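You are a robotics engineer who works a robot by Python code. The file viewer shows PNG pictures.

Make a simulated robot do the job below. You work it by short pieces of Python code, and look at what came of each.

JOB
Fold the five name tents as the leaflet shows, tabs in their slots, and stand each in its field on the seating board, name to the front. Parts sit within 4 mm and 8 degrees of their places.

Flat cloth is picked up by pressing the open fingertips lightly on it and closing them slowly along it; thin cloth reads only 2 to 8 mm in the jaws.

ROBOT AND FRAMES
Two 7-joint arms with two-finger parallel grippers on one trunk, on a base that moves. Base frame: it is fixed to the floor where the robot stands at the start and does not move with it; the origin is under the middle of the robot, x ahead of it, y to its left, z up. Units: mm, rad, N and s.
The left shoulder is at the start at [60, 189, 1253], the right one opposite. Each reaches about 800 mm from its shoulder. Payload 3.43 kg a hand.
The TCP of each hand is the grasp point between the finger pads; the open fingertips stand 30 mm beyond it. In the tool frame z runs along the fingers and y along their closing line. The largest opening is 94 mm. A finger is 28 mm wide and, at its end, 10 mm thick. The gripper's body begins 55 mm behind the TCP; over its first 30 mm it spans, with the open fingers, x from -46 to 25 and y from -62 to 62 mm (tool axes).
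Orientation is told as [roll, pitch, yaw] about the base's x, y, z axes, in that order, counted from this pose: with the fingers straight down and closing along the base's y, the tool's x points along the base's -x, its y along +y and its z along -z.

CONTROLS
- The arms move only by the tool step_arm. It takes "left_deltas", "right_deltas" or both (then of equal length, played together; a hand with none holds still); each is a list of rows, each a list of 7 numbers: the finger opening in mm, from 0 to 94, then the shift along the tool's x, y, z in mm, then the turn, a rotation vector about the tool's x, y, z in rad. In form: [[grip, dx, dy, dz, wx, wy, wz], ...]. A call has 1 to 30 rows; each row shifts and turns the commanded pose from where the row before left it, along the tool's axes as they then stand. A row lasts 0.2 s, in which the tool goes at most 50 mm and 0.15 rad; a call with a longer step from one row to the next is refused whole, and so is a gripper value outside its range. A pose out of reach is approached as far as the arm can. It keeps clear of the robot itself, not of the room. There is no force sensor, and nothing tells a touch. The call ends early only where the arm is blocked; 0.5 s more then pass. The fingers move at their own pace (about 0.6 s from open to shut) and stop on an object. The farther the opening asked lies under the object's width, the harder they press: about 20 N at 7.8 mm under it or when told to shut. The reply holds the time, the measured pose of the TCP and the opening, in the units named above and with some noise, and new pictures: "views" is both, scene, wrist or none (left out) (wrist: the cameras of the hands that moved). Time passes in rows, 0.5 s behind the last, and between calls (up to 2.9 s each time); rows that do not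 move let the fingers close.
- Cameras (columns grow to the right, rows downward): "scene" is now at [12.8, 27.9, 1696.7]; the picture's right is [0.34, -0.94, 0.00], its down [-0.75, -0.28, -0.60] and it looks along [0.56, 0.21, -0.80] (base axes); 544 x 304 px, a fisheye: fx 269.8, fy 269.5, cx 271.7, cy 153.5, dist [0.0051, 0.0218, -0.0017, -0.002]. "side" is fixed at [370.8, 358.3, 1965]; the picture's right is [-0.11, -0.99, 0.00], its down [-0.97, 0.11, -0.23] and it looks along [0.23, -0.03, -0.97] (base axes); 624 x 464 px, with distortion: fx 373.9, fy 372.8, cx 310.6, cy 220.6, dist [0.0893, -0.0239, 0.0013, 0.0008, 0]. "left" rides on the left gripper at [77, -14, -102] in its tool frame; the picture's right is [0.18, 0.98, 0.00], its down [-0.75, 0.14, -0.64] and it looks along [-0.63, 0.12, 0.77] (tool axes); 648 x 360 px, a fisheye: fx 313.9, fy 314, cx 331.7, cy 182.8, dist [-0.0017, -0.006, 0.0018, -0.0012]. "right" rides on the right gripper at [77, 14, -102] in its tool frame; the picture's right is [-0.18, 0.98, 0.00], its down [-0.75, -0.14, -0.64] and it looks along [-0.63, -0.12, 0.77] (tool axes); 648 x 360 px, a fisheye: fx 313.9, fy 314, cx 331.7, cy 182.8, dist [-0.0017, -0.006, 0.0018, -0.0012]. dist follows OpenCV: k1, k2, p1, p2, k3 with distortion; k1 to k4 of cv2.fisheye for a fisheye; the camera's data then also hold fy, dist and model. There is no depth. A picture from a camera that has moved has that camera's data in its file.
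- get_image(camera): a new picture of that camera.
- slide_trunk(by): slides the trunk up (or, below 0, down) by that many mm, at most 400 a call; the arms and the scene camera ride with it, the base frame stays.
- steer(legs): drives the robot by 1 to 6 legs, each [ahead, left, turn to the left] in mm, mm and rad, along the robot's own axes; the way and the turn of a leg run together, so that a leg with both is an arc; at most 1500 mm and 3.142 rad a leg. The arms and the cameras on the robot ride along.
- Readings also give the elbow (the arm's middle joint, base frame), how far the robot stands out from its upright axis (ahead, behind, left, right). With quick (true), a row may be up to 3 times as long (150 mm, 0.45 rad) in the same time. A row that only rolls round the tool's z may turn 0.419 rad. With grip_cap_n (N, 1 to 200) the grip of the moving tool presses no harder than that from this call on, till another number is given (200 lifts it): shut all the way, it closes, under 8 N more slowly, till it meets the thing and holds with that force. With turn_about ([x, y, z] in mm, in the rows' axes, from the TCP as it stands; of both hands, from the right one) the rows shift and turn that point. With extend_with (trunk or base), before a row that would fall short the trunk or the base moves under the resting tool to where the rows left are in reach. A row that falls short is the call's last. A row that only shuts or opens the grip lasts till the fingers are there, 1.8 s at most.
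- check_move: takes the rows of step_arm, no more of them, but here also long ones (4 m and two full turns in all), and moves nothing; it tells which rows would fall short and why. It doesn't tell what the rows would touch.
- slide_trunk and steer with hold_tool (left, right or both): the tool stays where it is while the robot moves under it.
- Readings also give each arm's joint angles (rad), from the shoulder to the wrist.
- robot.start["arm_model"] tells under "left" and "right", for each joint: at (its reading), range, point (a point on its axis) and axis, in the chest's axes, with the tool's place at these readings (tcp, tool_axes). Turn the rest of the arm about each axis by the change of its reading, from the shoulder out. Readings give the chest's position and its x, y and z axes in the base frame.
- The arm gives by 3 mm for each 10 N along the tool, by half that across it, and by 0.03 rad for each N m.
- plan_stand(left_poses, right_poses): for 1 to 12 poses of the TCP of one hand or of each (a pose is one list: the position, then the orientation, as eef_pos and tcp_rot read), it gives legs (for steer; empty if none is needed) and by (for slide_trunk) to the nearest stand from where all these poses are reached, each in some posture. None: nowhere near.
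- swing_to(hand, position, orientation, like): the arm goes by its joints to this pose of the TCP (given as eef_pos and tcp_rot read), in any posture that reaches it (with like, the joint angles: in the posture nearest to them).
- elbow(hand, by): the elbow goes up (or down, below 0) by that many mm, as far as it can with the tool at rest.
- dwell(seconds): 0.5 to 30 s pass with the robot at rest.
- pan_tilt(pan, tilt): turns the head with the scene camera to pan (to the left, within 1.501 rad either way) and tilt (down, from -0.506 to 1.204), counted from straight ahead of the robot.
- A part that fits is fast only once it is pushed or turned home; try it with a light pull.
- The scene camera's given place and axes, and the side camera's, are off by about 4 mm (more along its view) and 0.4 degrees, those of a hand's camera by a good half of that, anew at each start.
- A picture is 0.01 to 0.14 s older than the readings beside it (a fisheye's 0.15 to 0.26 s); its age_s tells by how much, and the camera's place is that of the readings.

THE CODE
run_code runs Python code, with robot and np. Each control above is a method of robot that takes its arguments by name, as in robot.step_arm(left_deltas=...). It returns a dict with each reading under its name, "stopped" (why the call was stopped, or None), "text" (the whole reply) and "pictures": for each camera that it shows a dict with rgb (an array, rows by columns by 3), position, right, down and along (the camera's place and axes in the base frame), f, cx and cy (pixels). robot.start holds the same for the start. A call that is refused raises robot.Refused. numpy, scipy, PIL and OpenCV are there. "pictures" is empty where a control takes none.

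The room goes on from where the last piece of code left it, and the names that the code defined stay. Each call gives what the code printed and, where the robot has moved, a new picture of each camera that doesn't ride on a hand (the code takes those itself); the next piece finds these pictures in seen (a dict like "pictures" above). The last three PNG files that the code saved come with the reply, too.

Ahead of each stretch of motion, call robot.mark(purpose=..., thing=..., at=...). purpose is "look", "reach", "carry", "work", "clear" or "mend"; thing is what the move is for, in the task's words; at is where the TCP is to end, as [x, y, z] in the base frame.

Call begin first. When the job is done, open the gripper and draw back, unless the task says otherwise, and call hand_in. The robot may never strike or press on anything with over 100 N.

Request:
begin()

```text
The code runs in /workdir/runs/start0.
time: 0.0
left_eef_pos: [384.3, 386.1, 1007.2]
left_tcp_rot: [0.001, 0.002, 0.0]
left_width: 93.8
left_joint angles: [0.548, 0.586, 0.372, 1.772, 0.0, 0.41, -0.548]
left_elbow: [262.1, 314.2, 1447.1]
right_eef_pos: [350.9, -2.7, 1041.7]
right_tcp_rot: [-0.002, 0.001, 0.001]
right_width: 94.0
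right_joint angles: [-0.567, 0.407, 0.414, 1.911, 0.0, 0.41, 0.567]
right_elbow: [230.9, -78.5, 1482.2]
trunk travel left (down, up): [-825.0, 165.0]
robot x, y, heading: [0.6, -2.1, 0.002]
stands out: [438.0, 230.0, 449.0, 278.0]
chest position: [1.2, 1.2, 1251.9]
chest axes: [[1.0, 0.0, -0.0015], [0.0, 1.0, -0.0012], [0.0015, 0.0012, 1.0]]
head pan, tilt: [0.353, 0.925]
at 0 s; pictures: scene, side
```

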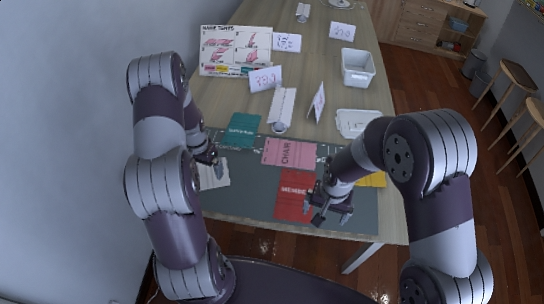

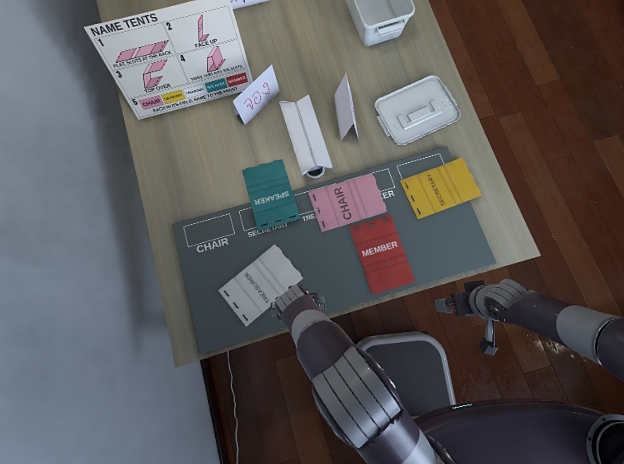

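```python
from PIL import Image
import cv2, json
print(robot.start.keys())
for k,v in robot.start.items():
    if k not in('pictures','text'): print(k, v)
P={}
for c in ['scene','side','left','right']:
    r=robot.get_image(camera=c)
    p=r['pictures'][c]; P[c]=p
    print(c,{k:v for k,v in p.items() if k!='rgb'})
def save(img,name,s=1,box=None):
    im=Image.fromarray(img)
    if box: im=im.crop(box)
    im=im.resize((int(im.width*s),int(im.height*s)),Image.LANCZOS); im.save(name)
save(P['side']['rgb'],'a.png',6,(70,0,270,130))
save(P['side']['rgb'],'b.png',4,(160,130,520,370))
save(np.vstack([P['left']['rgb'],P['right']['rgb']]),'c.png',2)
```

```text
dict_keys(['stopped', 'text', 'time', 'left_eef_pos', 'left_tcp_rot', 'left_width', 'left_joint angles', 'left_elbow', 'right_eef_pos', 'right_tcp_rot', 'right_width', 'right_joint angles', 'right_elbow', 'trunk travel left (down, up)', 'robot x, y, heading', 'stands out', 'chest position', 'chest axes', 'head pan, tilt', 'pictures', 'arm_model'])
stopped None
time 0.0
left_eef_pos [384.3, 386.1, 1007.2]
left_tcp_rot [0.001, 0.002, 0.0]
left_width 93.8
left_joint angles [0.548, 0.586, 0.372, 1.772, 0.0, 0.41, -0.548]
left_elbow [262.1, 314.2, 1447.1]
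right_eef_pos [350.9, -2.7, 1041.7]
right_tcp_rot [-0.002, 0.001, 0.001]
right_width 94.0
right_joint angles [-0.567, 0.407, 0.414, 1.911, 0.0, 0.41, 0.567]
right_elbow [230.9, -78.5, 1482.2]
trunk travel left (down, up) [-825.0, 165.0]
robot x, y, heading [0.6, -2.1, 0.002]
stands out [438.0, 230.0, 449.0, 278.0]
chest position [1.2, 1.2, 1251.9]
chest axes [[1.0, 0.0, -0.0015], [0.0, 1.0, -0.0012], [0.0015, 0.0012, 1.0]]
head pan, tilt [0.353, 0.925]
arm_model {'left': {'at': [0.54873, 0.58661, 0.3721, 1.77186, 0.0, 0.41033, -0.54873], 'range': [[-2.25147, 2.25147], [-0.31416, 2.70526], [-0.45379, 1.65806], [0.03491, 2.56563], [-2.86234, 2.86234], [-2.00713, 0.95993], [-3.00197, 3.00197]], 'point': [[58.3, 187.4, -99.3], [58.2, 187.3, 0.7], [133.0, 233.0, 133.1], [260.7, 311.1, 196.2], [317.5, 345.8, 130.8], [380.4, 384.3, -37.6], [380.5, 384.4, -107.6]], 'axis': [[-0.0015, -0.0012, 1.0], [-0.5215, 0.8532, 0.0003], [-0.5215, 0.8532, 0.0003], [-0.5215, 0.8532, 0.0003], [-0.3422, -0.2095, 0.916], [-0.5215, 0.8533, 0.0003], [-0.002, -0.0015, 1.0]], 'slides': [False, False, False, False, False, False, False], 'tcp': [380.8, 384.6, -242.6], 'tool_axes': [[-1.0, 0.0, -0.002], [0.0, 1.0, 0.0015], [0.002, 0.0015, -1.0]]}, 'right': {'at': [-0.56793, 0.40631, 0.41312, 1.91096, -0.00017, 0.41068, 0.5681], 'range': [[-2.25147, 2.25147], [-0.31416, 2.70526], [-0.45379, 1.65806], [0.03491, 2.56563], [-2.86234, 2.86234], [-2.00713, 0.95993], [-3.00197, 3.00197]], 'point': [[58.3, -190.2, -99.7], [58.2, -190.3, 0.3], [110.8, -156.8, 146.2], [228.5, -81.8, 229.5], [284.5, -46.0, 164.2], [346.8, -6.2, -4.3], [346.9, -6.1, -74.3]], 'axis': [[0.0015, 0.0012, -1.0], [-0.5378, 0.8431, 0.0002], [-0.5378, 0.8431, 0.0002], [-0.5378, 0.8431, 0.0002], [0.3383, 0.2161, -0.9159], [-0.538, 0.8429,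 0.0001], [0.0019, 0.0014, -1.0]], 'slides': [False, False, False, False, False, False, False], 'tcp': [347.2, -5.9, -209.3], 'tool_axes': [[-1.0, 0.0, -0.0019], [0.0, 1.0, 0.0014], [0.0019, 0.0014, -1.0]]}}
scene {'position': array([  12.8,   27.9, 1696.7]), 'right': array([ 3.445e-01, -9.388e-01,  6.000e-04]), 'down': array([-0.7504, -0.2758, -0.6007]), 'along': array([ 0.5641,  0.2065, -0.7995]), 'f': 269.8, 'cx': 271.7, 'cy': 153.5, 'fy': 269.5, 'dist': array([ 0.0051,  0.0218, -0.0017, -0.002 ]), 'model': 'fisheye', 'age_s': 0.168}
side {'position': array([ 370.8,  358.3, 1965. ]), 'right': array([-0.1128, -0.9936,  0.    ]), 'down': array([-0.9659,  0.1096, -0.2345]), 'along': array([ 0.233 , -0.0264, -0.9721]), 'f': 373.9, 'cx': 310.6, 'cy': 220.6, 'fy': 372.8, 'dist': array([ 0.0893, -0.0239,  0.0013,  0.0008,  0.    ]), 'model': 'radial', 'age_s': 0.055}
left {'position': array([ 307. ,  372.7, 1108.8]), 'right': array([-1.814e-01,  9.834e-01, -1.000e-04]), 'down': array([0.7546, 0.1392, 0.6413]), 'along': array([ 0.6306,  0.1163, -0.7673]), 'f': 313.9, 'cx': 331.7, 'cy': 182.8, 'fy': 314.0, 'dist': array([-0.0017, -0.006 ,  0.0018, -0.0012]), 'model': 'fisheye', 'age_s': 0.231}
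right {'position': array([ 273.5,   11.7, 1144.1]), 'right': array([ 0.1838,  0.983 , -0.0012]), 'down': array([ 0.7539, -0.1402,  0.6419]), 'along': array([ 0.6308, -0.1189, -0.7668]), 'f': 313.9, 'cx': 331.7, 'cy': 182.8, 'fy': 314.0, 'dist': array([-0.0017, -0.006 ,  0.0018, -0.0012]), 'model': 'fisheye', 'age_s': 0.162}
at 0 s; pictures: a.png, b.png, c.png
```

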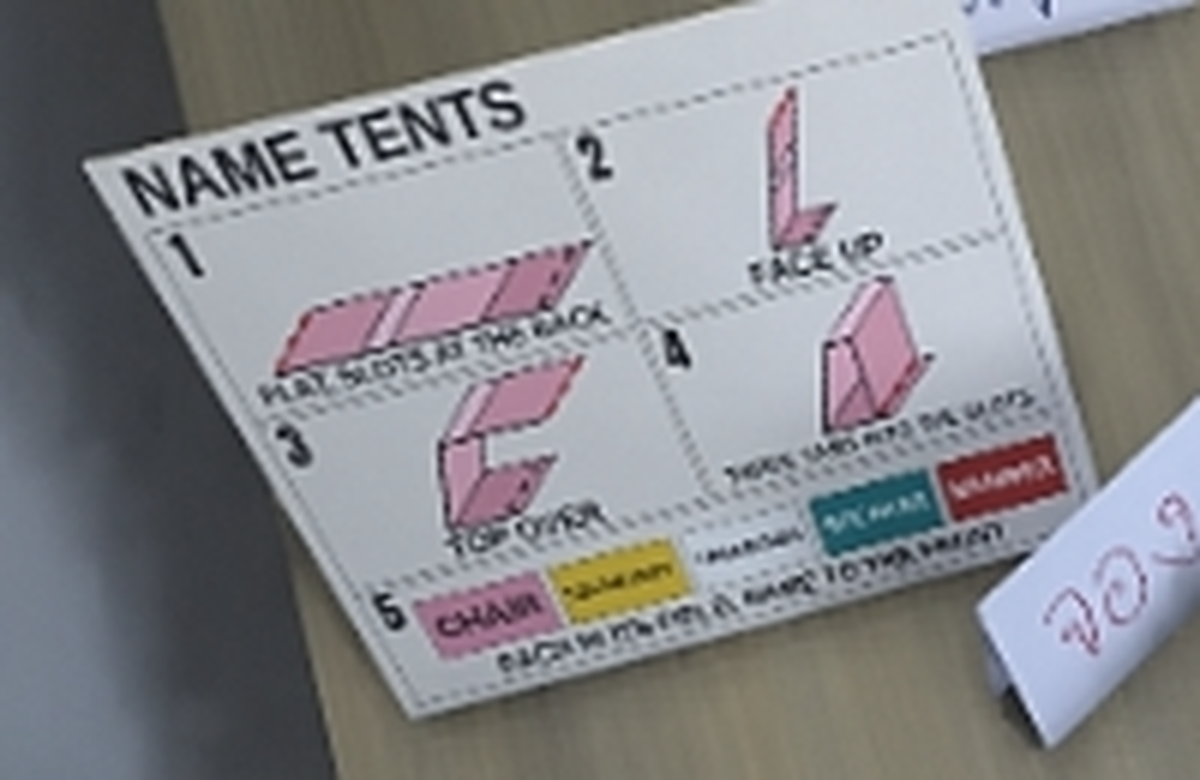

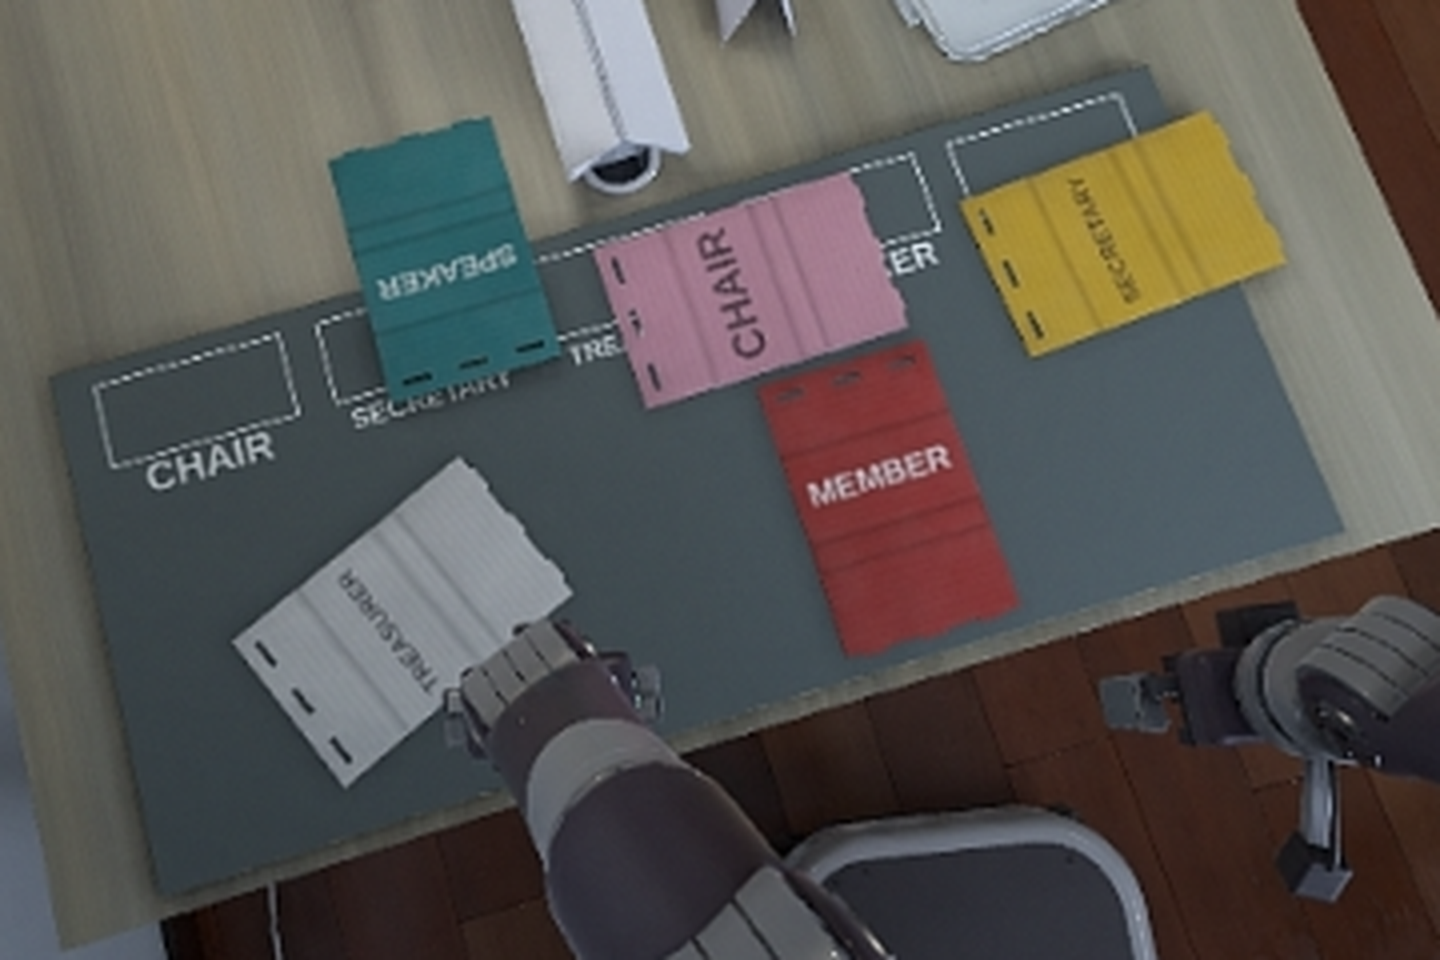

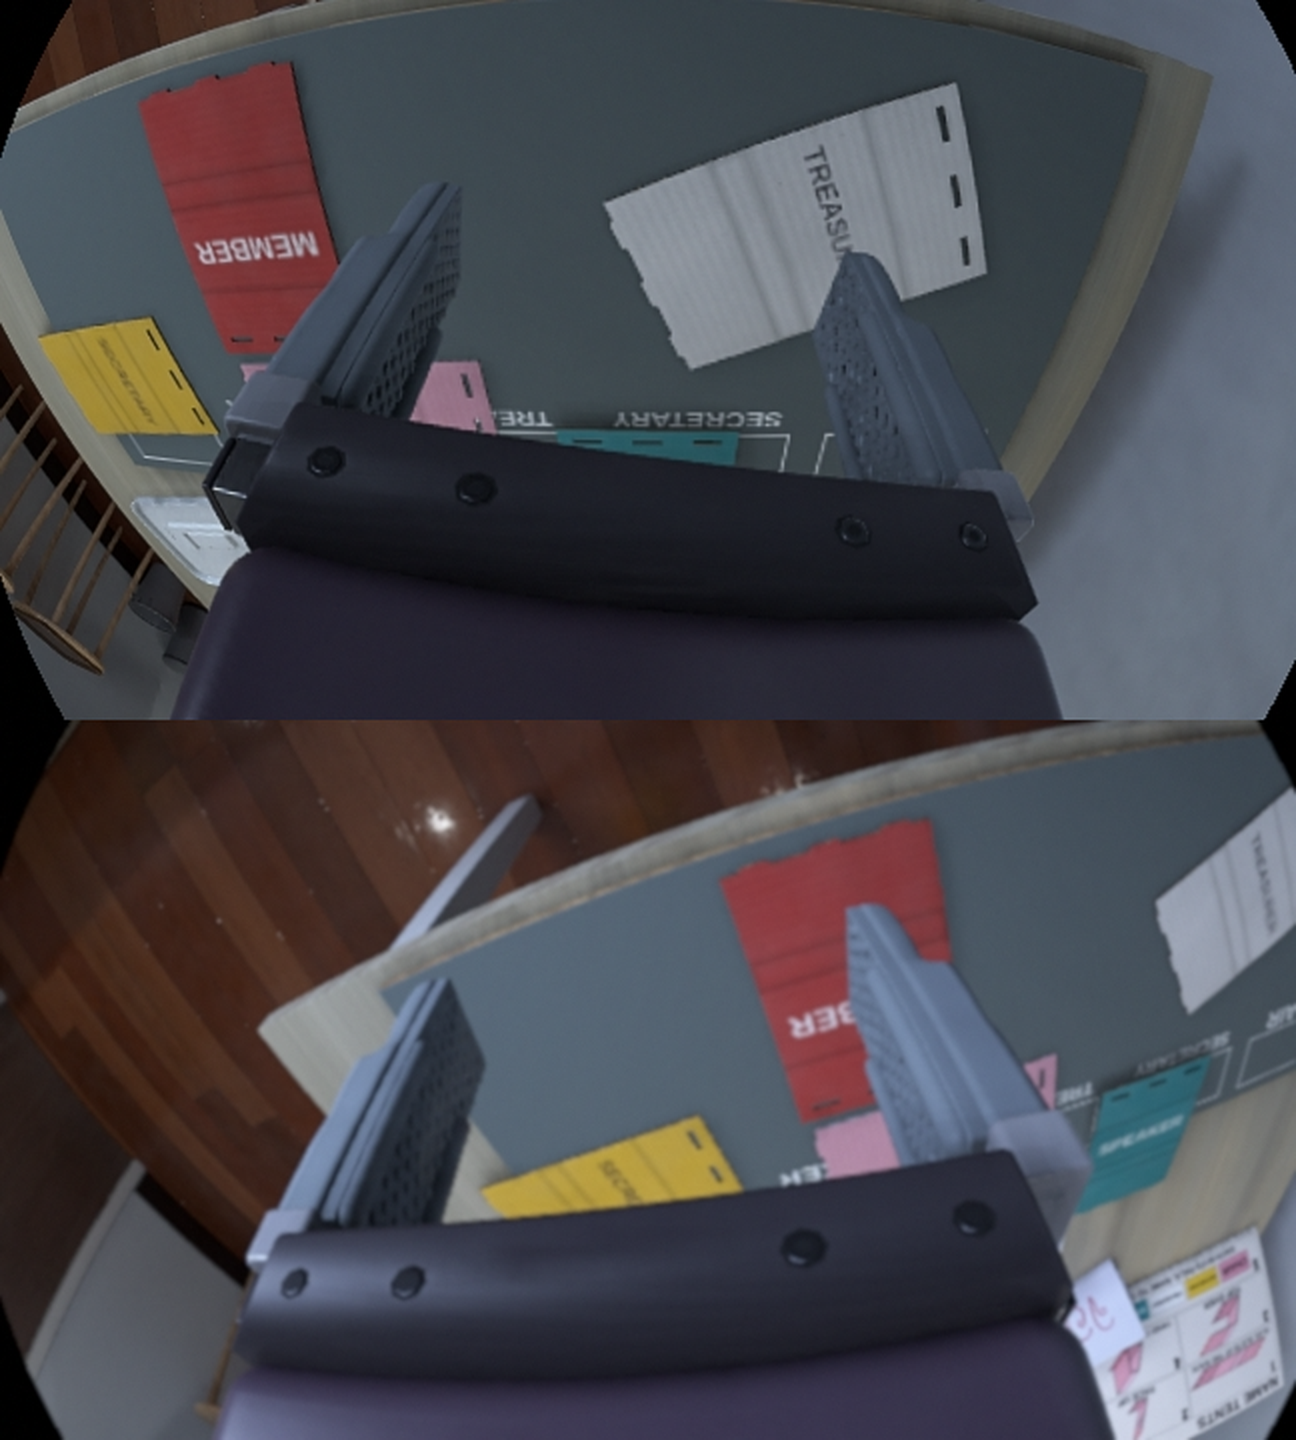

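```python
from scipy.spatial.transform import Rotation as Rot
from scipy.optimize import least_squares
np.set_printoptions(precision=2,suppress=True,linewidth=160)
def grab(c,n=1):
    acc=None; ps=[]
    for i in range(n):
        p=robot.get_image(camera=c)['pictures'][c]
        acc=p['rgb'].astype(float) if acc is None else acc+p['rgb']
        ps.append(p)
    p=dict(p); p['rgb']=np.clip(acc/n+0.5,0,255).astype(np.uint8); p['flt']=acc/n
    for k in ('position','right','down','along'): p[k]=np.mean([q[k] for q in ps],axis=0)
    return p
def camR(p):
    M=np.array([p['right'],p['down'],p['along']],float)
    u,s,vt=np.linalg.svd(M); return u@vt
def proj(p,X):
    X=np.atleast_2d(np.array(X,float)); c=(X-p['position'])@camR(p).T
    d=p['dist']
    if p['model']=='fisheye':
        r=np.hypot(c[:,0],c[:,1])+1e-12; th=np.arctan2(r,c[:,2])
        td=th*(1+d[0]*th**2+d[1]*th**4+d[2]*th**6+d[3]*th**8)
        x=c[:,0]/r*td; y=c[:,1]/r*td
    else:
        a=c[:,0]/c[:,2]; b=c[:,1]/c[:,2]; r2=a*a+b*b
        k=1+d[0]*r2+d[1]*r2**2+d[4]*r2**3
        x=a*k+2*d[2]*a*b+d[3]*(r2+2*a*a); y=b*k+d[2]*(r2+2*b*b)+2*d[3]*a*b
    return np.stack([p['f']*x+p['cx'],p['fy']*y+p['cy']],1)
def ray(p,uv):
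    uv=np.atleast_2d(np.array(uv,float)); d=p['dist']
    x=(uv[:,0]-p['cx'])/p['f']; y=(uv[:,1]-p['cy'])/p['fy']
    if p['model']=='fisheye':
        td=np.hypot(x,y)+1e-12; th=td.copy()
        for i in range(20): th=td/(1+d[0]*th**2+d[1]*th**4+d[2]*th**6+d[3]*th**8)
        c=np.stack([x/td*np.sin(th),y/td*np.sin(th),np.cos(th)],1)
    else:
        a=x.copy(); b=y.copy()
        for i in range(30):
            r2=a*a+b*b;k=1+d[0]*r2+d[1]*r2**2+d[4]*r2**3
            a,b=(x-2*d[2]*a*b-d[3]*(r2+2*a*a))/k,(y-d[2]*(r2+2*b*b)-2*d[3]*a*b)/k
        c=np.stack([a,b,np.ones_like(a)],1); c/=np.linalg.norm(c,axis=1)[:,None]
    return c@camR(p)
def onz(p,uv,z):
    d=ray(p,uv); t=(z-p['position'][2])/d[:,2]; return p['position']+d*t[:,None]
def tri(obs):
    A=np.zeros((3,3));b=np.zeros(3)
    for p,uv in obs:
        d=ray(p,uv)[0]; M=np.eye(3)-np.outer(d,d); A+=M; b+=M@p['position']
    X=np.linalg.solve(A,b)
    return X,[np.round(proj(p,X)[0]-uv,1) for p,uv in obs]
P0={c:grab(c,12) for c in ['scene','side','left','right']}
save(P0['side']['rgb'],'a.png',8,(80,0,255,125))
save(P0['scene']['rgb'],'b.png',5,(170,0,450,260))
L=P0['left'];Rr=P0['right'];S=P0['side']
def u(x,y,s,ox=0,oy=0): return np.array([(x+.5)/s-.5+ox,(y+.5)/s-.5+oy])
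for nm,l,r,s in [('red1',(139,101),(721,880-720),(1019,605)),('red2',(293,62),(931,820-720),(848,660)),('wh1',(604,202),(1156,900-720),(573,594)),('wh2',(692,369),(1190,1014-720),(460,457))]:
    print(nm,tri([(L,u(*l,2)),(Rr,u(*r,2)),(S,u(*s,4,160,130))]),tri([(L,u(*l,2)),(Rr,u(*r,2))]))
```

```text
red1 (array([425.32,  20.5 , 759.44]), [array([0.6, 1.7]), array([ 0.1, -0.4]), array([0.5, 0.6])]) (array([423.78,  20.35, 760.79]), [array([-0.1,  1. ]), array([-0.1, -1.1])])
red2 (array([399.11, 162.69, 761.91]), [array([-0.2,  0.5]), array([-0.2, -0.2]), array([-0.1,  0.1])]) (array([398.91, 162.92, 762.01]), [array([-0.1,  0.4]), array([-0. , -0.3])])
wh1 (array([471.17, 369.42, 764.09]), [array([2.5, 0.8]), array([-0.7,  1.4]), array([0.7, 0.8])]) (array([467.36, 366.44, 768.78]), [array([ 0.2, -0.8]), array([0. , 0.6])])
wh2 (array([590.46, 449.2 , 765.35]), [array([2.5, 1.5]), array([-1.4,  1. ]), array([0.5, 1. ])]) (array([581.91, 443.37, 773.27]), [array([-0. ,  0.1]), array([-0., -0.])])
at 0 s; pictures: a.png, b.png
```

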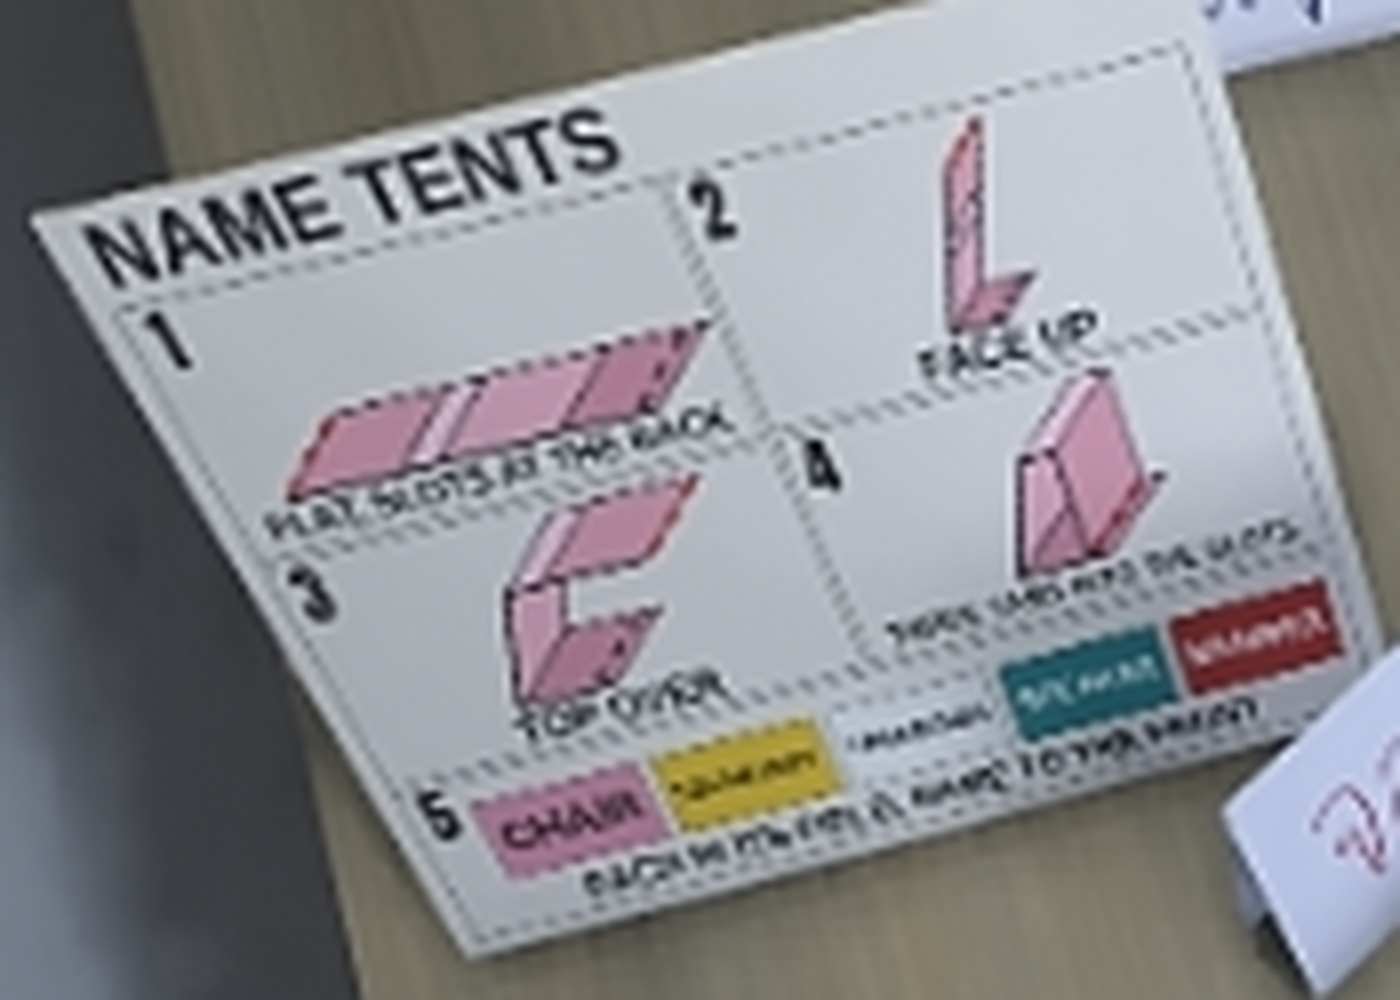

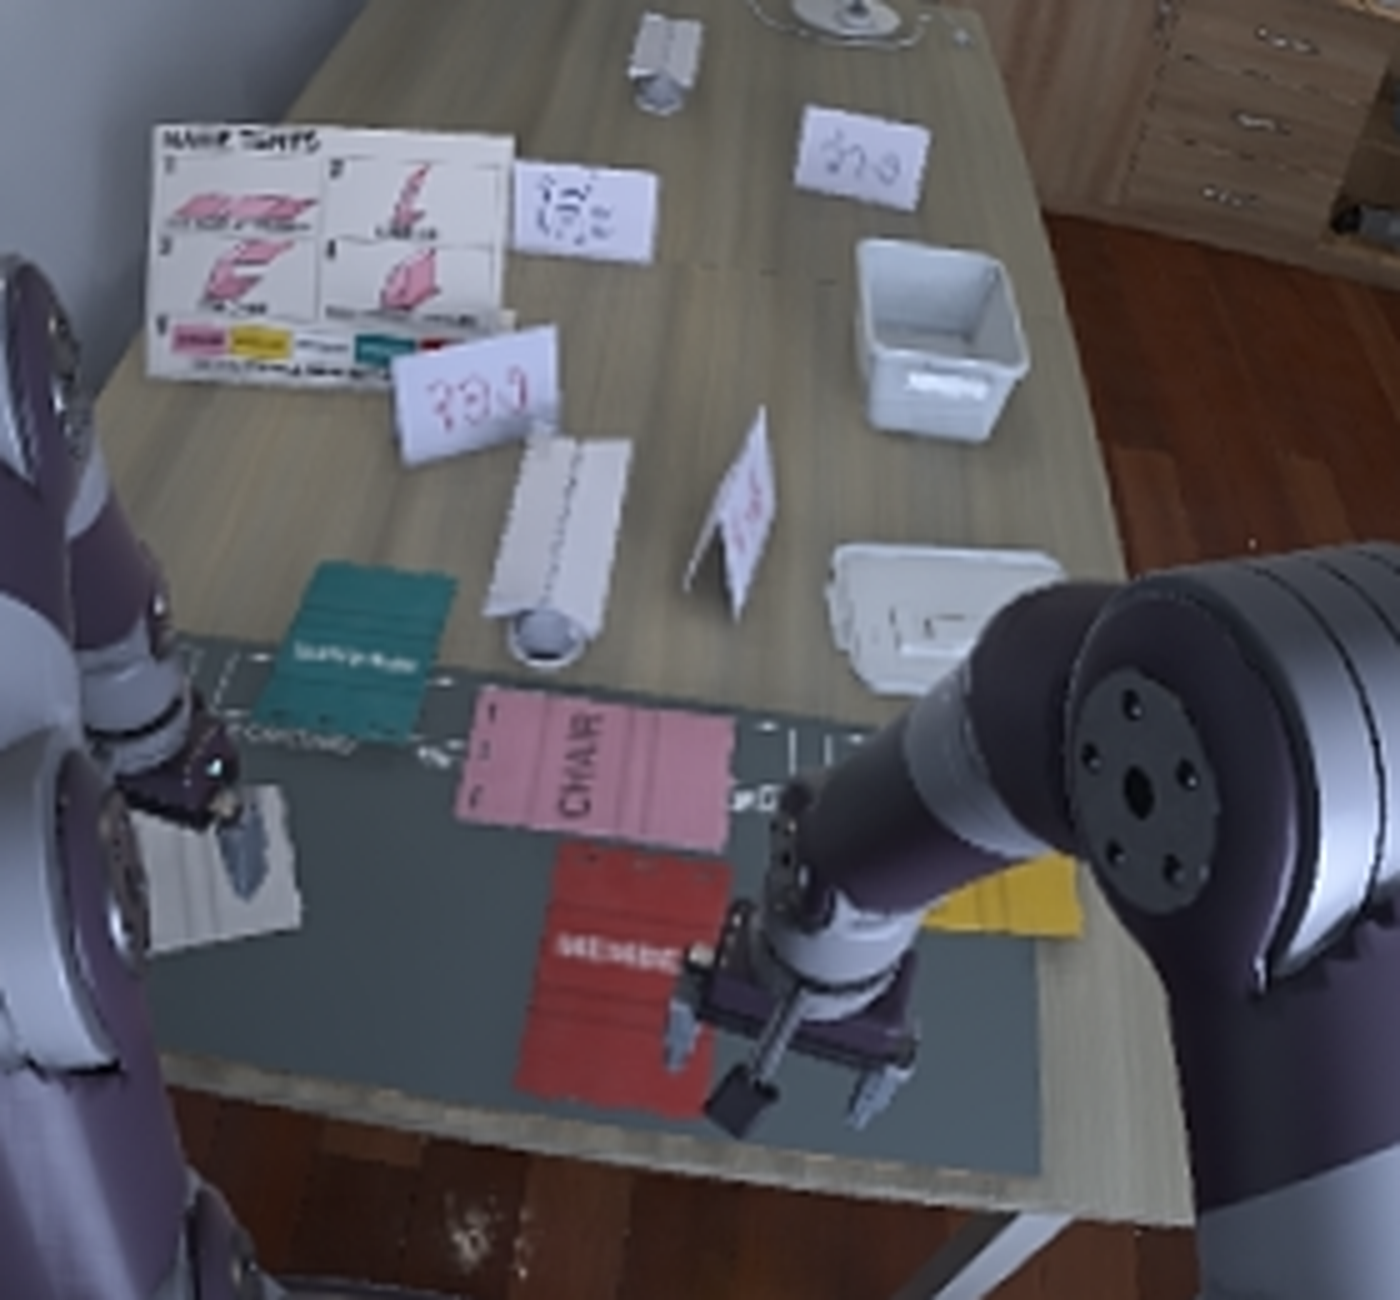

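```python
from PIL import ImageDraw
def warp(p,O,A,B,ar,br,s):
    # columns along A, rows along B
    a=np.arange(ar[0],ar[1],1/s); b=np.arange(br[0],br[1],1/s)
    aa,bb=np.meshgrid(a,b)
    X=np.array(O,float)+aa[...,None]*np.array(A,float)+bb[...,None]*np.array(B,float)
    uv=proj(p,X.reshape(-1,3)).reshape(len(b),len(a),2).astype(np.float32)
    src=p.get('flt',p['rgb']).astype(np.float32)
    return cv2.remap(src,uv[...,0],uv[...,1],cv2.INTER_CUBIC)
def ortho(p,z,xr,yr,s,name=None,grid=50,gain=1.0):
    im=warp(p,[0,0,z],[0,-1,0],[-1,0,0],(-yr[1],-yr[0]),(-xr[1],-xr[0]),s)
    im=Image.fromarray(np.clip(im*gain,0,255).astype(np.uint8)); d=ImageDraw.Draw(im)
    if grid:
        for x in range(int(np.ceil(xr[0]/grid))*grid,int(xr[1]),grid):
            d.text((2,(xr[1]-x)*s),str(x),fill=(255,255,0))
            for y in range(int(np.ceil(yr[0]/grid))*grid,int(yr[1]),grid):
                cx,cy=(yr[1]-y)*s,(xr[1]-x)*s
                d.line([cx-3,cy,cx+3,cy],fill=(255,255,0));d.line([cx,cy-3,cx,cy+3],fill=(255,255,0))
        for y in range(int(np.ceil(yr[0]/grid))*grid,int(yr[1]),grid): d.text(((yr[1]-y)*s,2),str(y),fill=(255,255,0))
    if name: im.save(name)
    return im
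ortho(S,762,(250,1100),(-350,850),1.3,'a.png',gain=1.2)
ortho(L,762,(330,700),(-50,720),2,'b.png',gain=1.3)
ortho(P0['scene'],762,(250,1100),(-350,850),1.3,'c.png',gain=1.2)
```

```text
at 0 s; pictures: a.png, b.png, c.png
```

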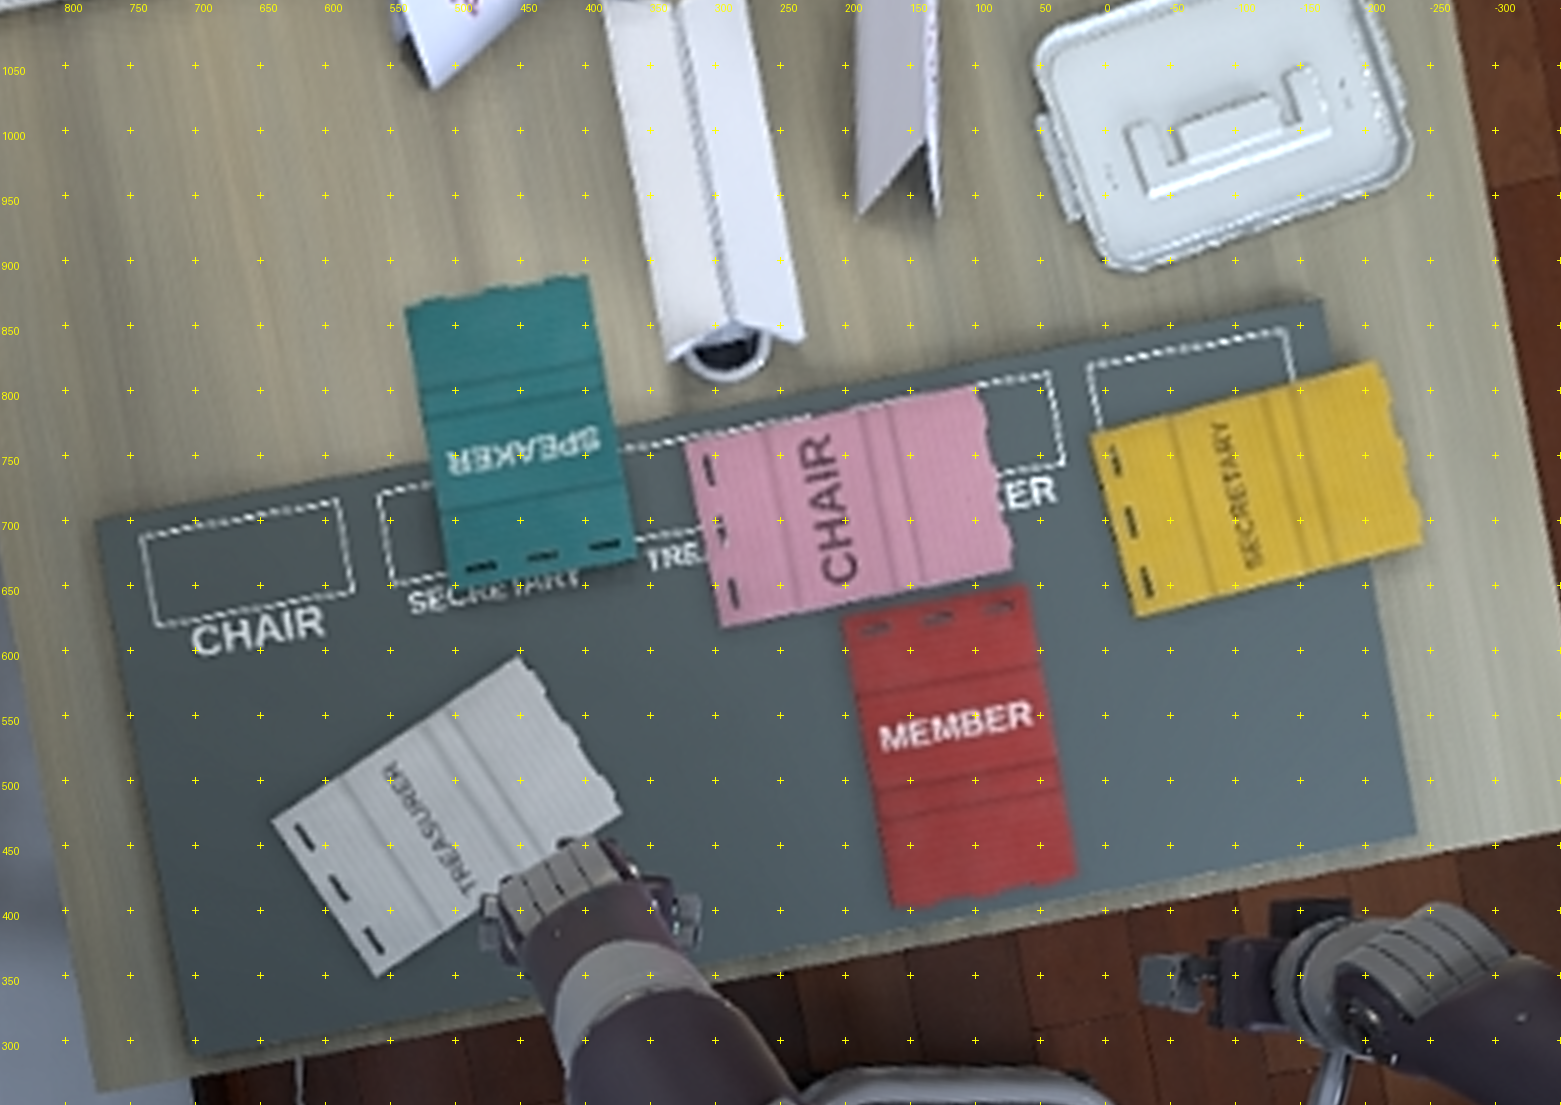

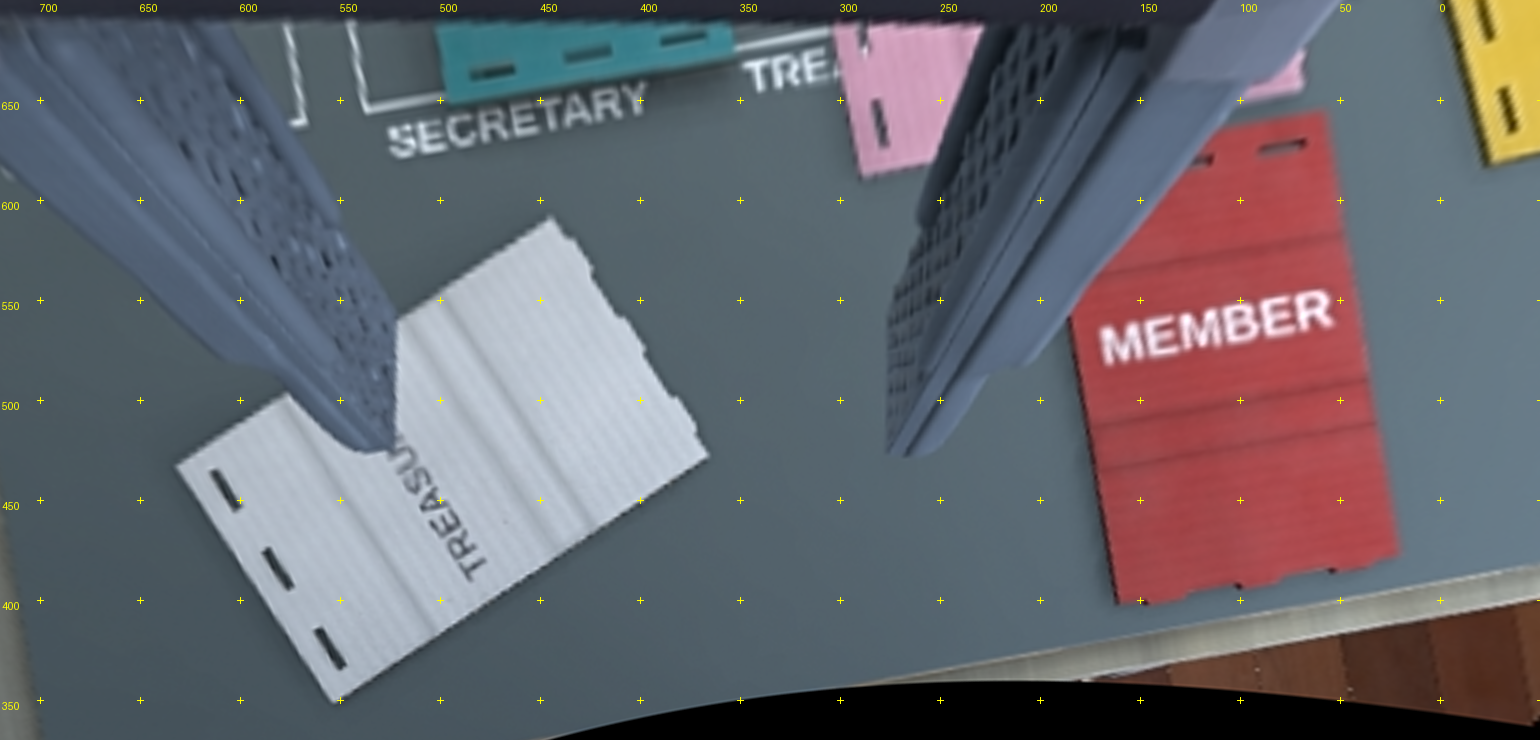

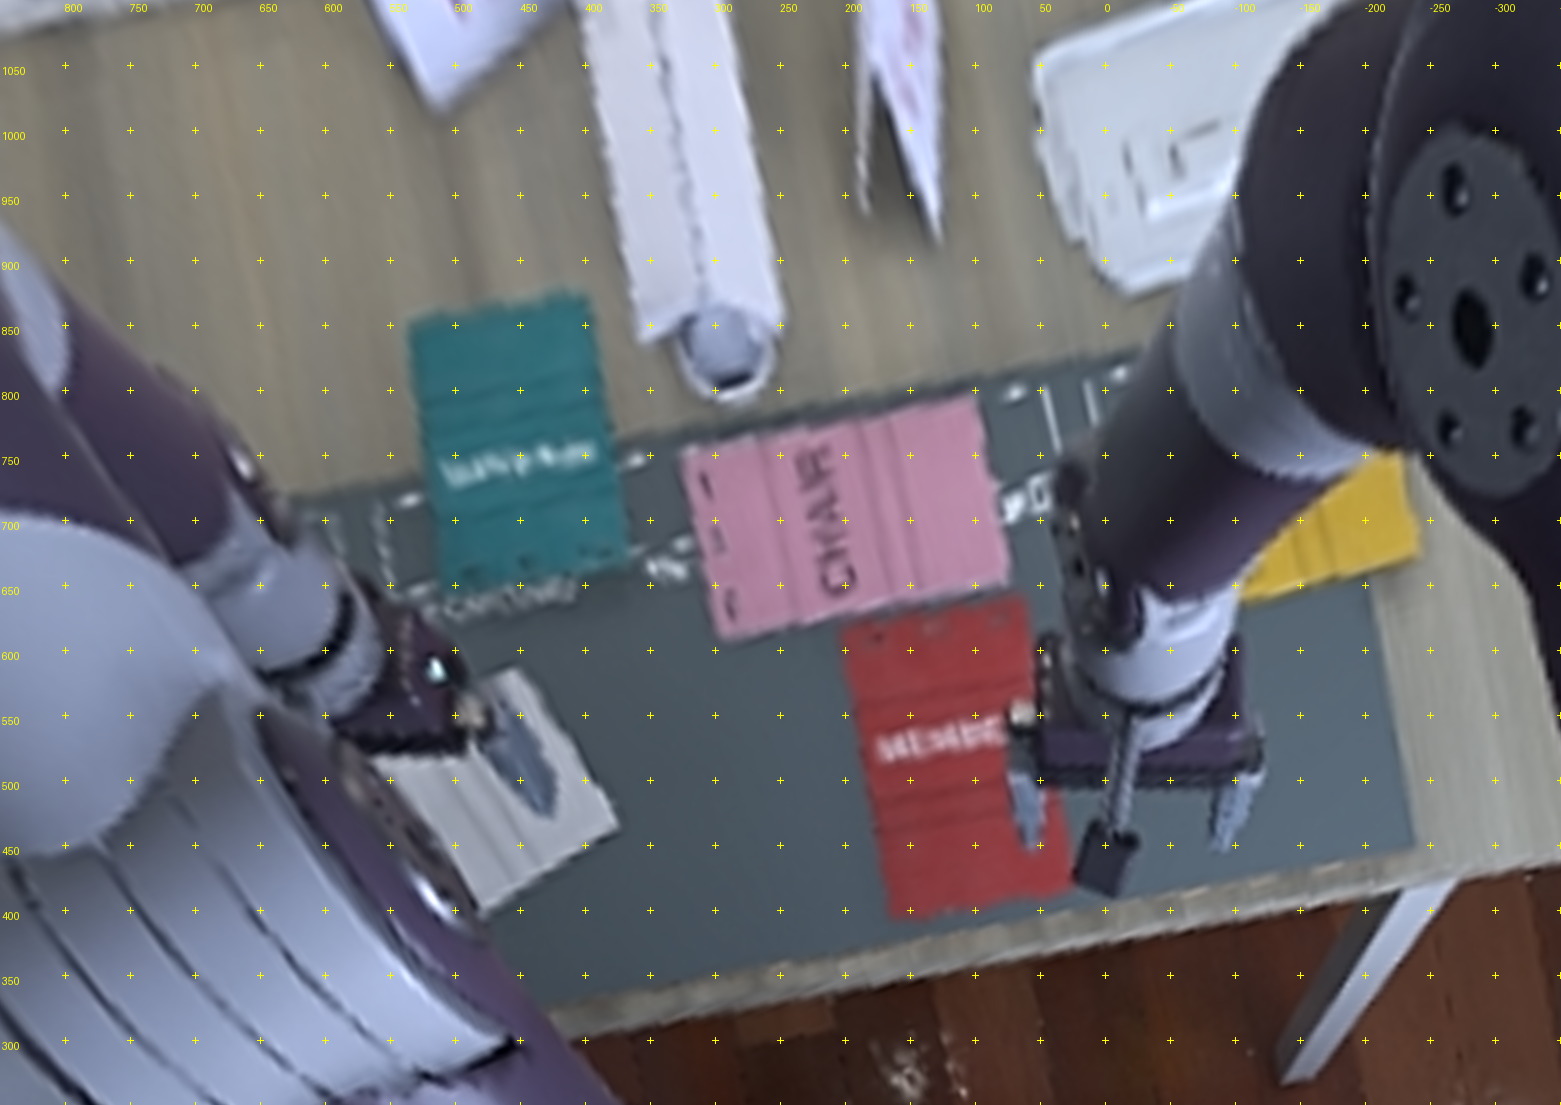

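```python
R0=np.diag([-1.,1,-1])
def RfromRPY(rpy): return Rot.from_euler('xyz',rpy).as_matrix()@R0
def RPYfromR(R): return Rot.from_matrix(R@R0.T).as_euler('xyz')
st=robot.start
def overlay(p,segs,name,s,box,gain=1.0,col=(0,255,0)):
    im=Image.fromarray(np.clip(p['rgb']*float(gain),0,255).astype(np.uint8)).crop(box); im=im.resize((int(im.width*s),int(im.height*s)),Image.LANCZOS)
    d=ImageDraw.Draw(im)
    for sg in segs:
        sg=np.array(sg,float); pts=np.vstack([np.linspace(sg[i],sg[i+1],8) for i in range(len(sg)-1)])
        uv=(proj(p,pts)+.5-np.array(box[:2]))*s-.5
        d.line([tuple(q) for q in uv],fill=col,width=1)
    if name: im.save(name)
    return im
pr=np.array(st['right_eef_pos']);Rr_=RfromRPY(st['right_tcp_rot'])
def T(pts): return np.array(pts,float)@Rr_.T+pr
def rect(x0,x1,y0,y1,z): return T([[x0,y0,z],[x1,y0,z],[x1,y1,z],[x0,y1,z],[x0,y0,z]])
def circ(r,z): a=np.linspace(0,2*np.pi,25); return T(np.c_[r*np.cos(a),r*np.sin(a),0*a+z])
segs=[rect(-46,25,-62,62,-55),rect(-14,14,47,57,30),rect(-14,14,-57,-47,30),circ(45,-135),circ(45,-205),T([[77,14,-102],[0,0,0]])]
a=overlay(S,segs,None,8,(425,265,575,365),1.6); b=overlay(P0['scene'],segs,None,10,(285,150,385,240),1.6)
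a.save('a.png'); b.save('b.png')
# leaflet
src=np.float32([u(28,213,8,80,0),u(1165,-45,8,80,0),u(1400,715,8,80,0),u(468,962,8,80,0)])
X=[tri([(S,u(28,213,8,80,0)),(P0['scene'],u(153,125,5,170,0))])[0],tri([(S,u(468,962,8,80,0)),(P0['scene'],u(146,375,5,170,0))])[0]]
print(X)
ang=np.radians(10.35); U=np.array([np.cos(ang),np.sin(ang),0]); V=np.array([-np.sin(ang),np.cos(ang),0])
B=X[1]-X[0]; B-=V*(B@V); B/=np.linalg.norm(B)
im=warp(S,X[0],-V,B,(-10,440),(-10,330),3.2); Image.fromarray(np.clip(im*1.2,0,255).astype(np.uint8)).save('c.png')
```

```text
[array([1238.63,  917.2 , 1013.8 ]), array([1087.94,  885.35,  752.5 ])]
at 0 s; pictures: a.png, b.png, c.png
```

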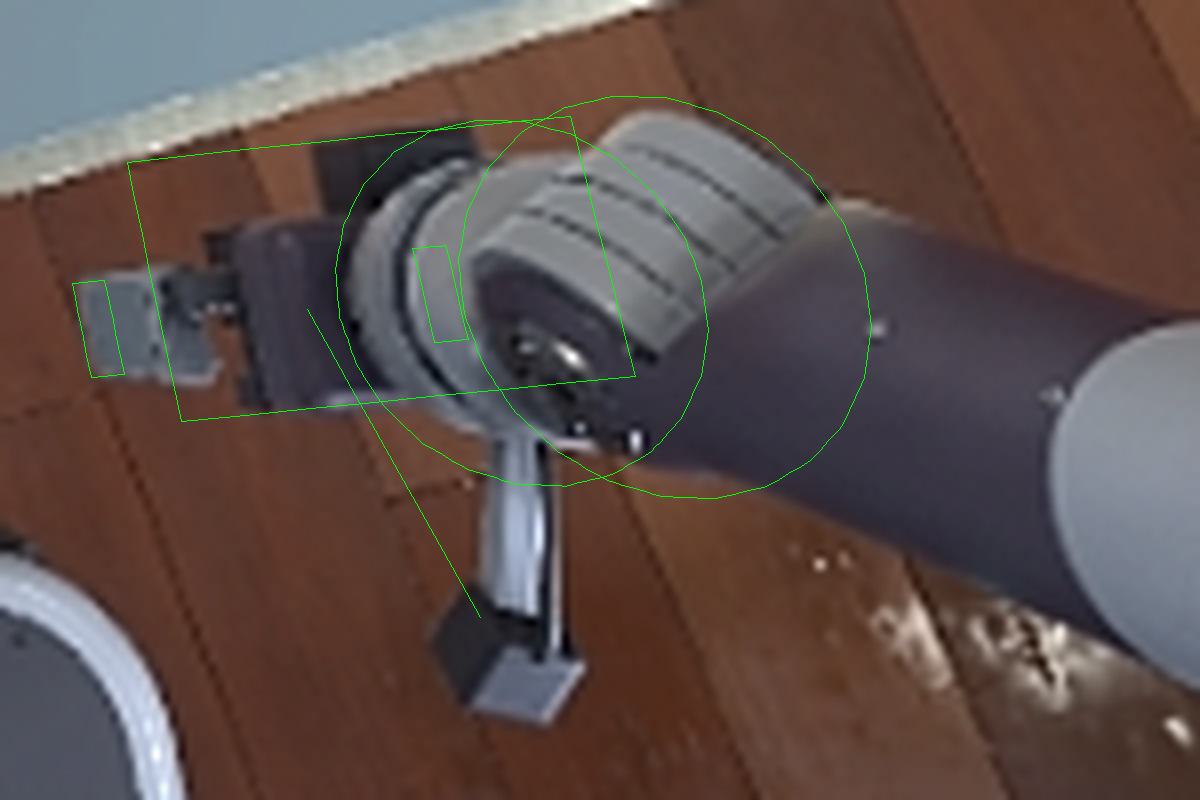

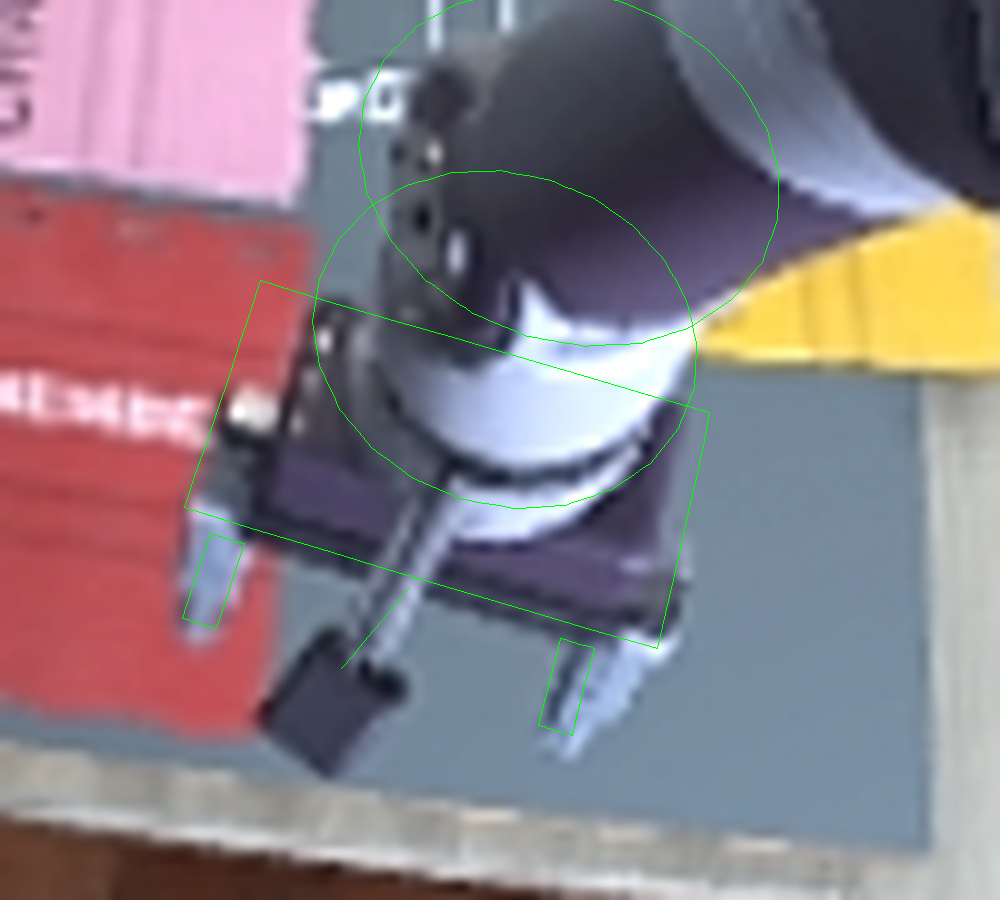

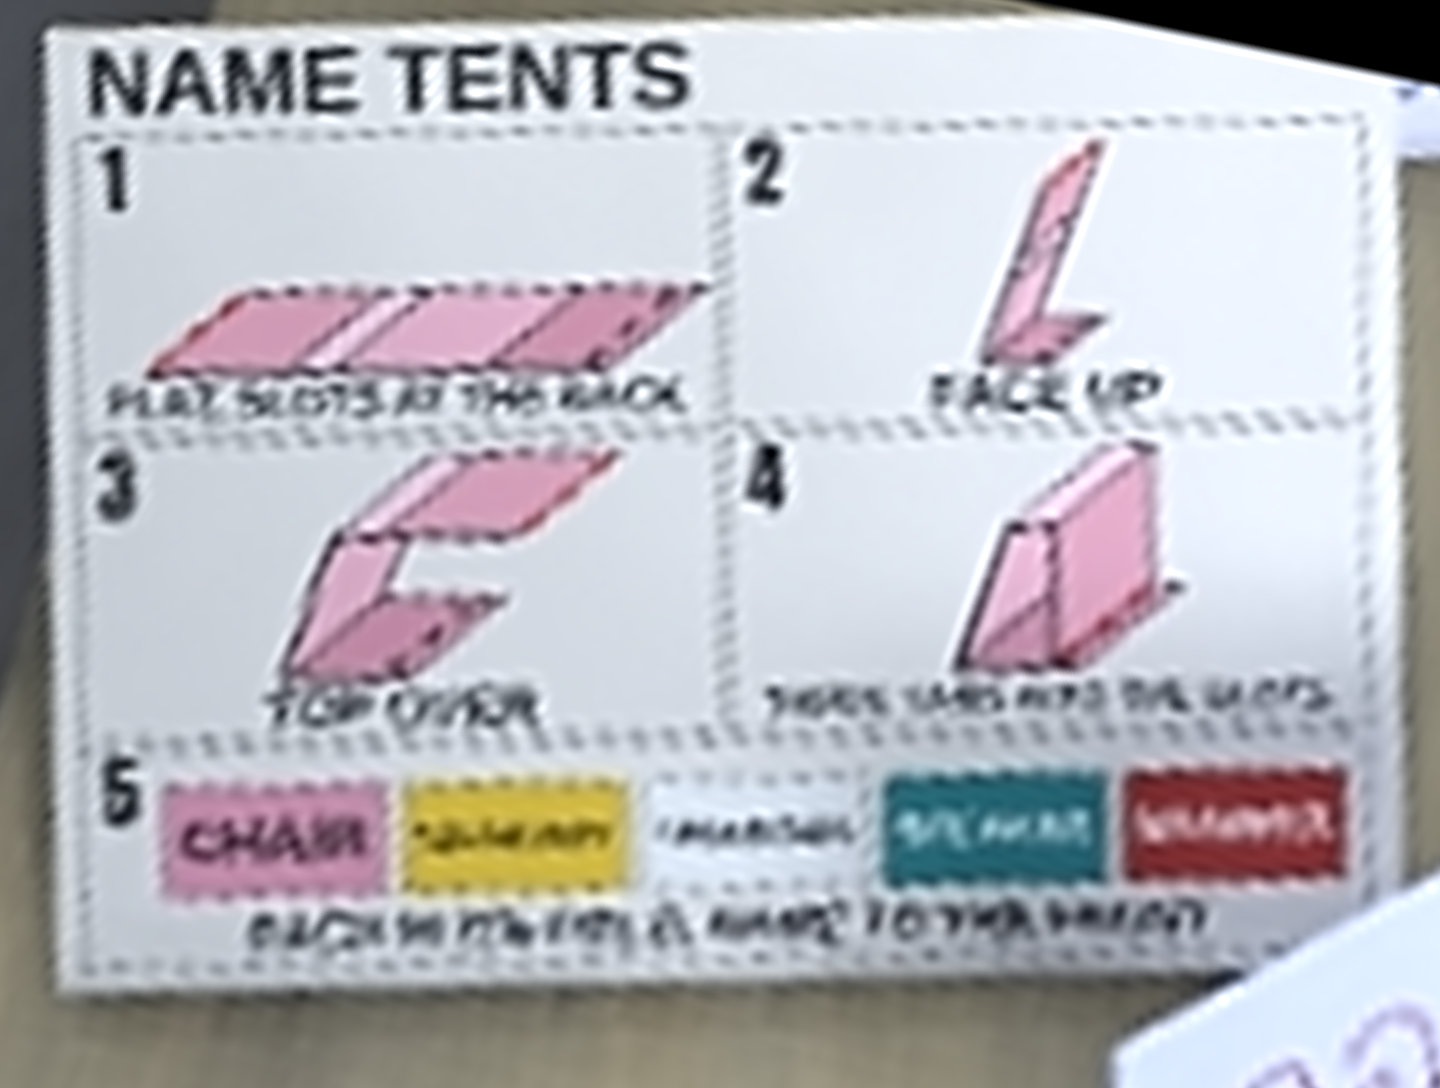

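```python
import time
save(np.clip(S['rgb']*1.8,0,255).astype(np.uint8),'a.png',2.4)
save(np.clip(P0['scene']['rgb']*1.8,0,255).astype(np.uint8),'b.png',2.8)
for z in (150,250,350): print('base front',z,onz(S,[[400,334],[360,345],[450,360]],z))
for z in (1200,1300,1400): print('chest',z,onz(S,[[470,403],[412,417],[560,410]],z))
print('wall foot',onz(S,[[203,362],[215,455]],0))
print(onz(P0['scene'],[[133,300],[152,255]],0))
```

```text
base front 150 [[ 225.83  -38.34  150.  ]
 [ 197.72  150.88  150.  ]
 [  95.24 -239.07  150.  ]]
base front 250 [[ 233.82  -16.49  250.  ]
 [ 207.25  162.31  250.  ]
 [ 110.43 -206.16  250.  ]]
base front 350 [[ 241.81    5.36  350.  ]
 [ 216.79  173.74  350.  ]
 [ 125.61 -173.25  350.  ]]
chest 1200 [[ 179.84   86.92 1200.  ]
 [ 166.99  195.78 1200.  ]
 [ 155.52  -67.73 1200.  ]]
chest 1300 [[ 204.8   122.4  1300.  ]
 [ 193.63  217.02 1300.  ]
 [ 183.66  -12.04 1300.  ]]
chest 1400 [[ 229.76  157.87 1400.  ]
 [ 220.28  238.27 1400.  ]
 [ 211.81   43.65 1400.  ]]
wall foot [[ 195.63  905.82    0.  ]
 [-202.78  862.35   -0.  ]]
[[-202.37  896.03    0.  ]
 [ 132.33  926.17    0.  ]]
at 0 s; pictures: a.png, b.png
```

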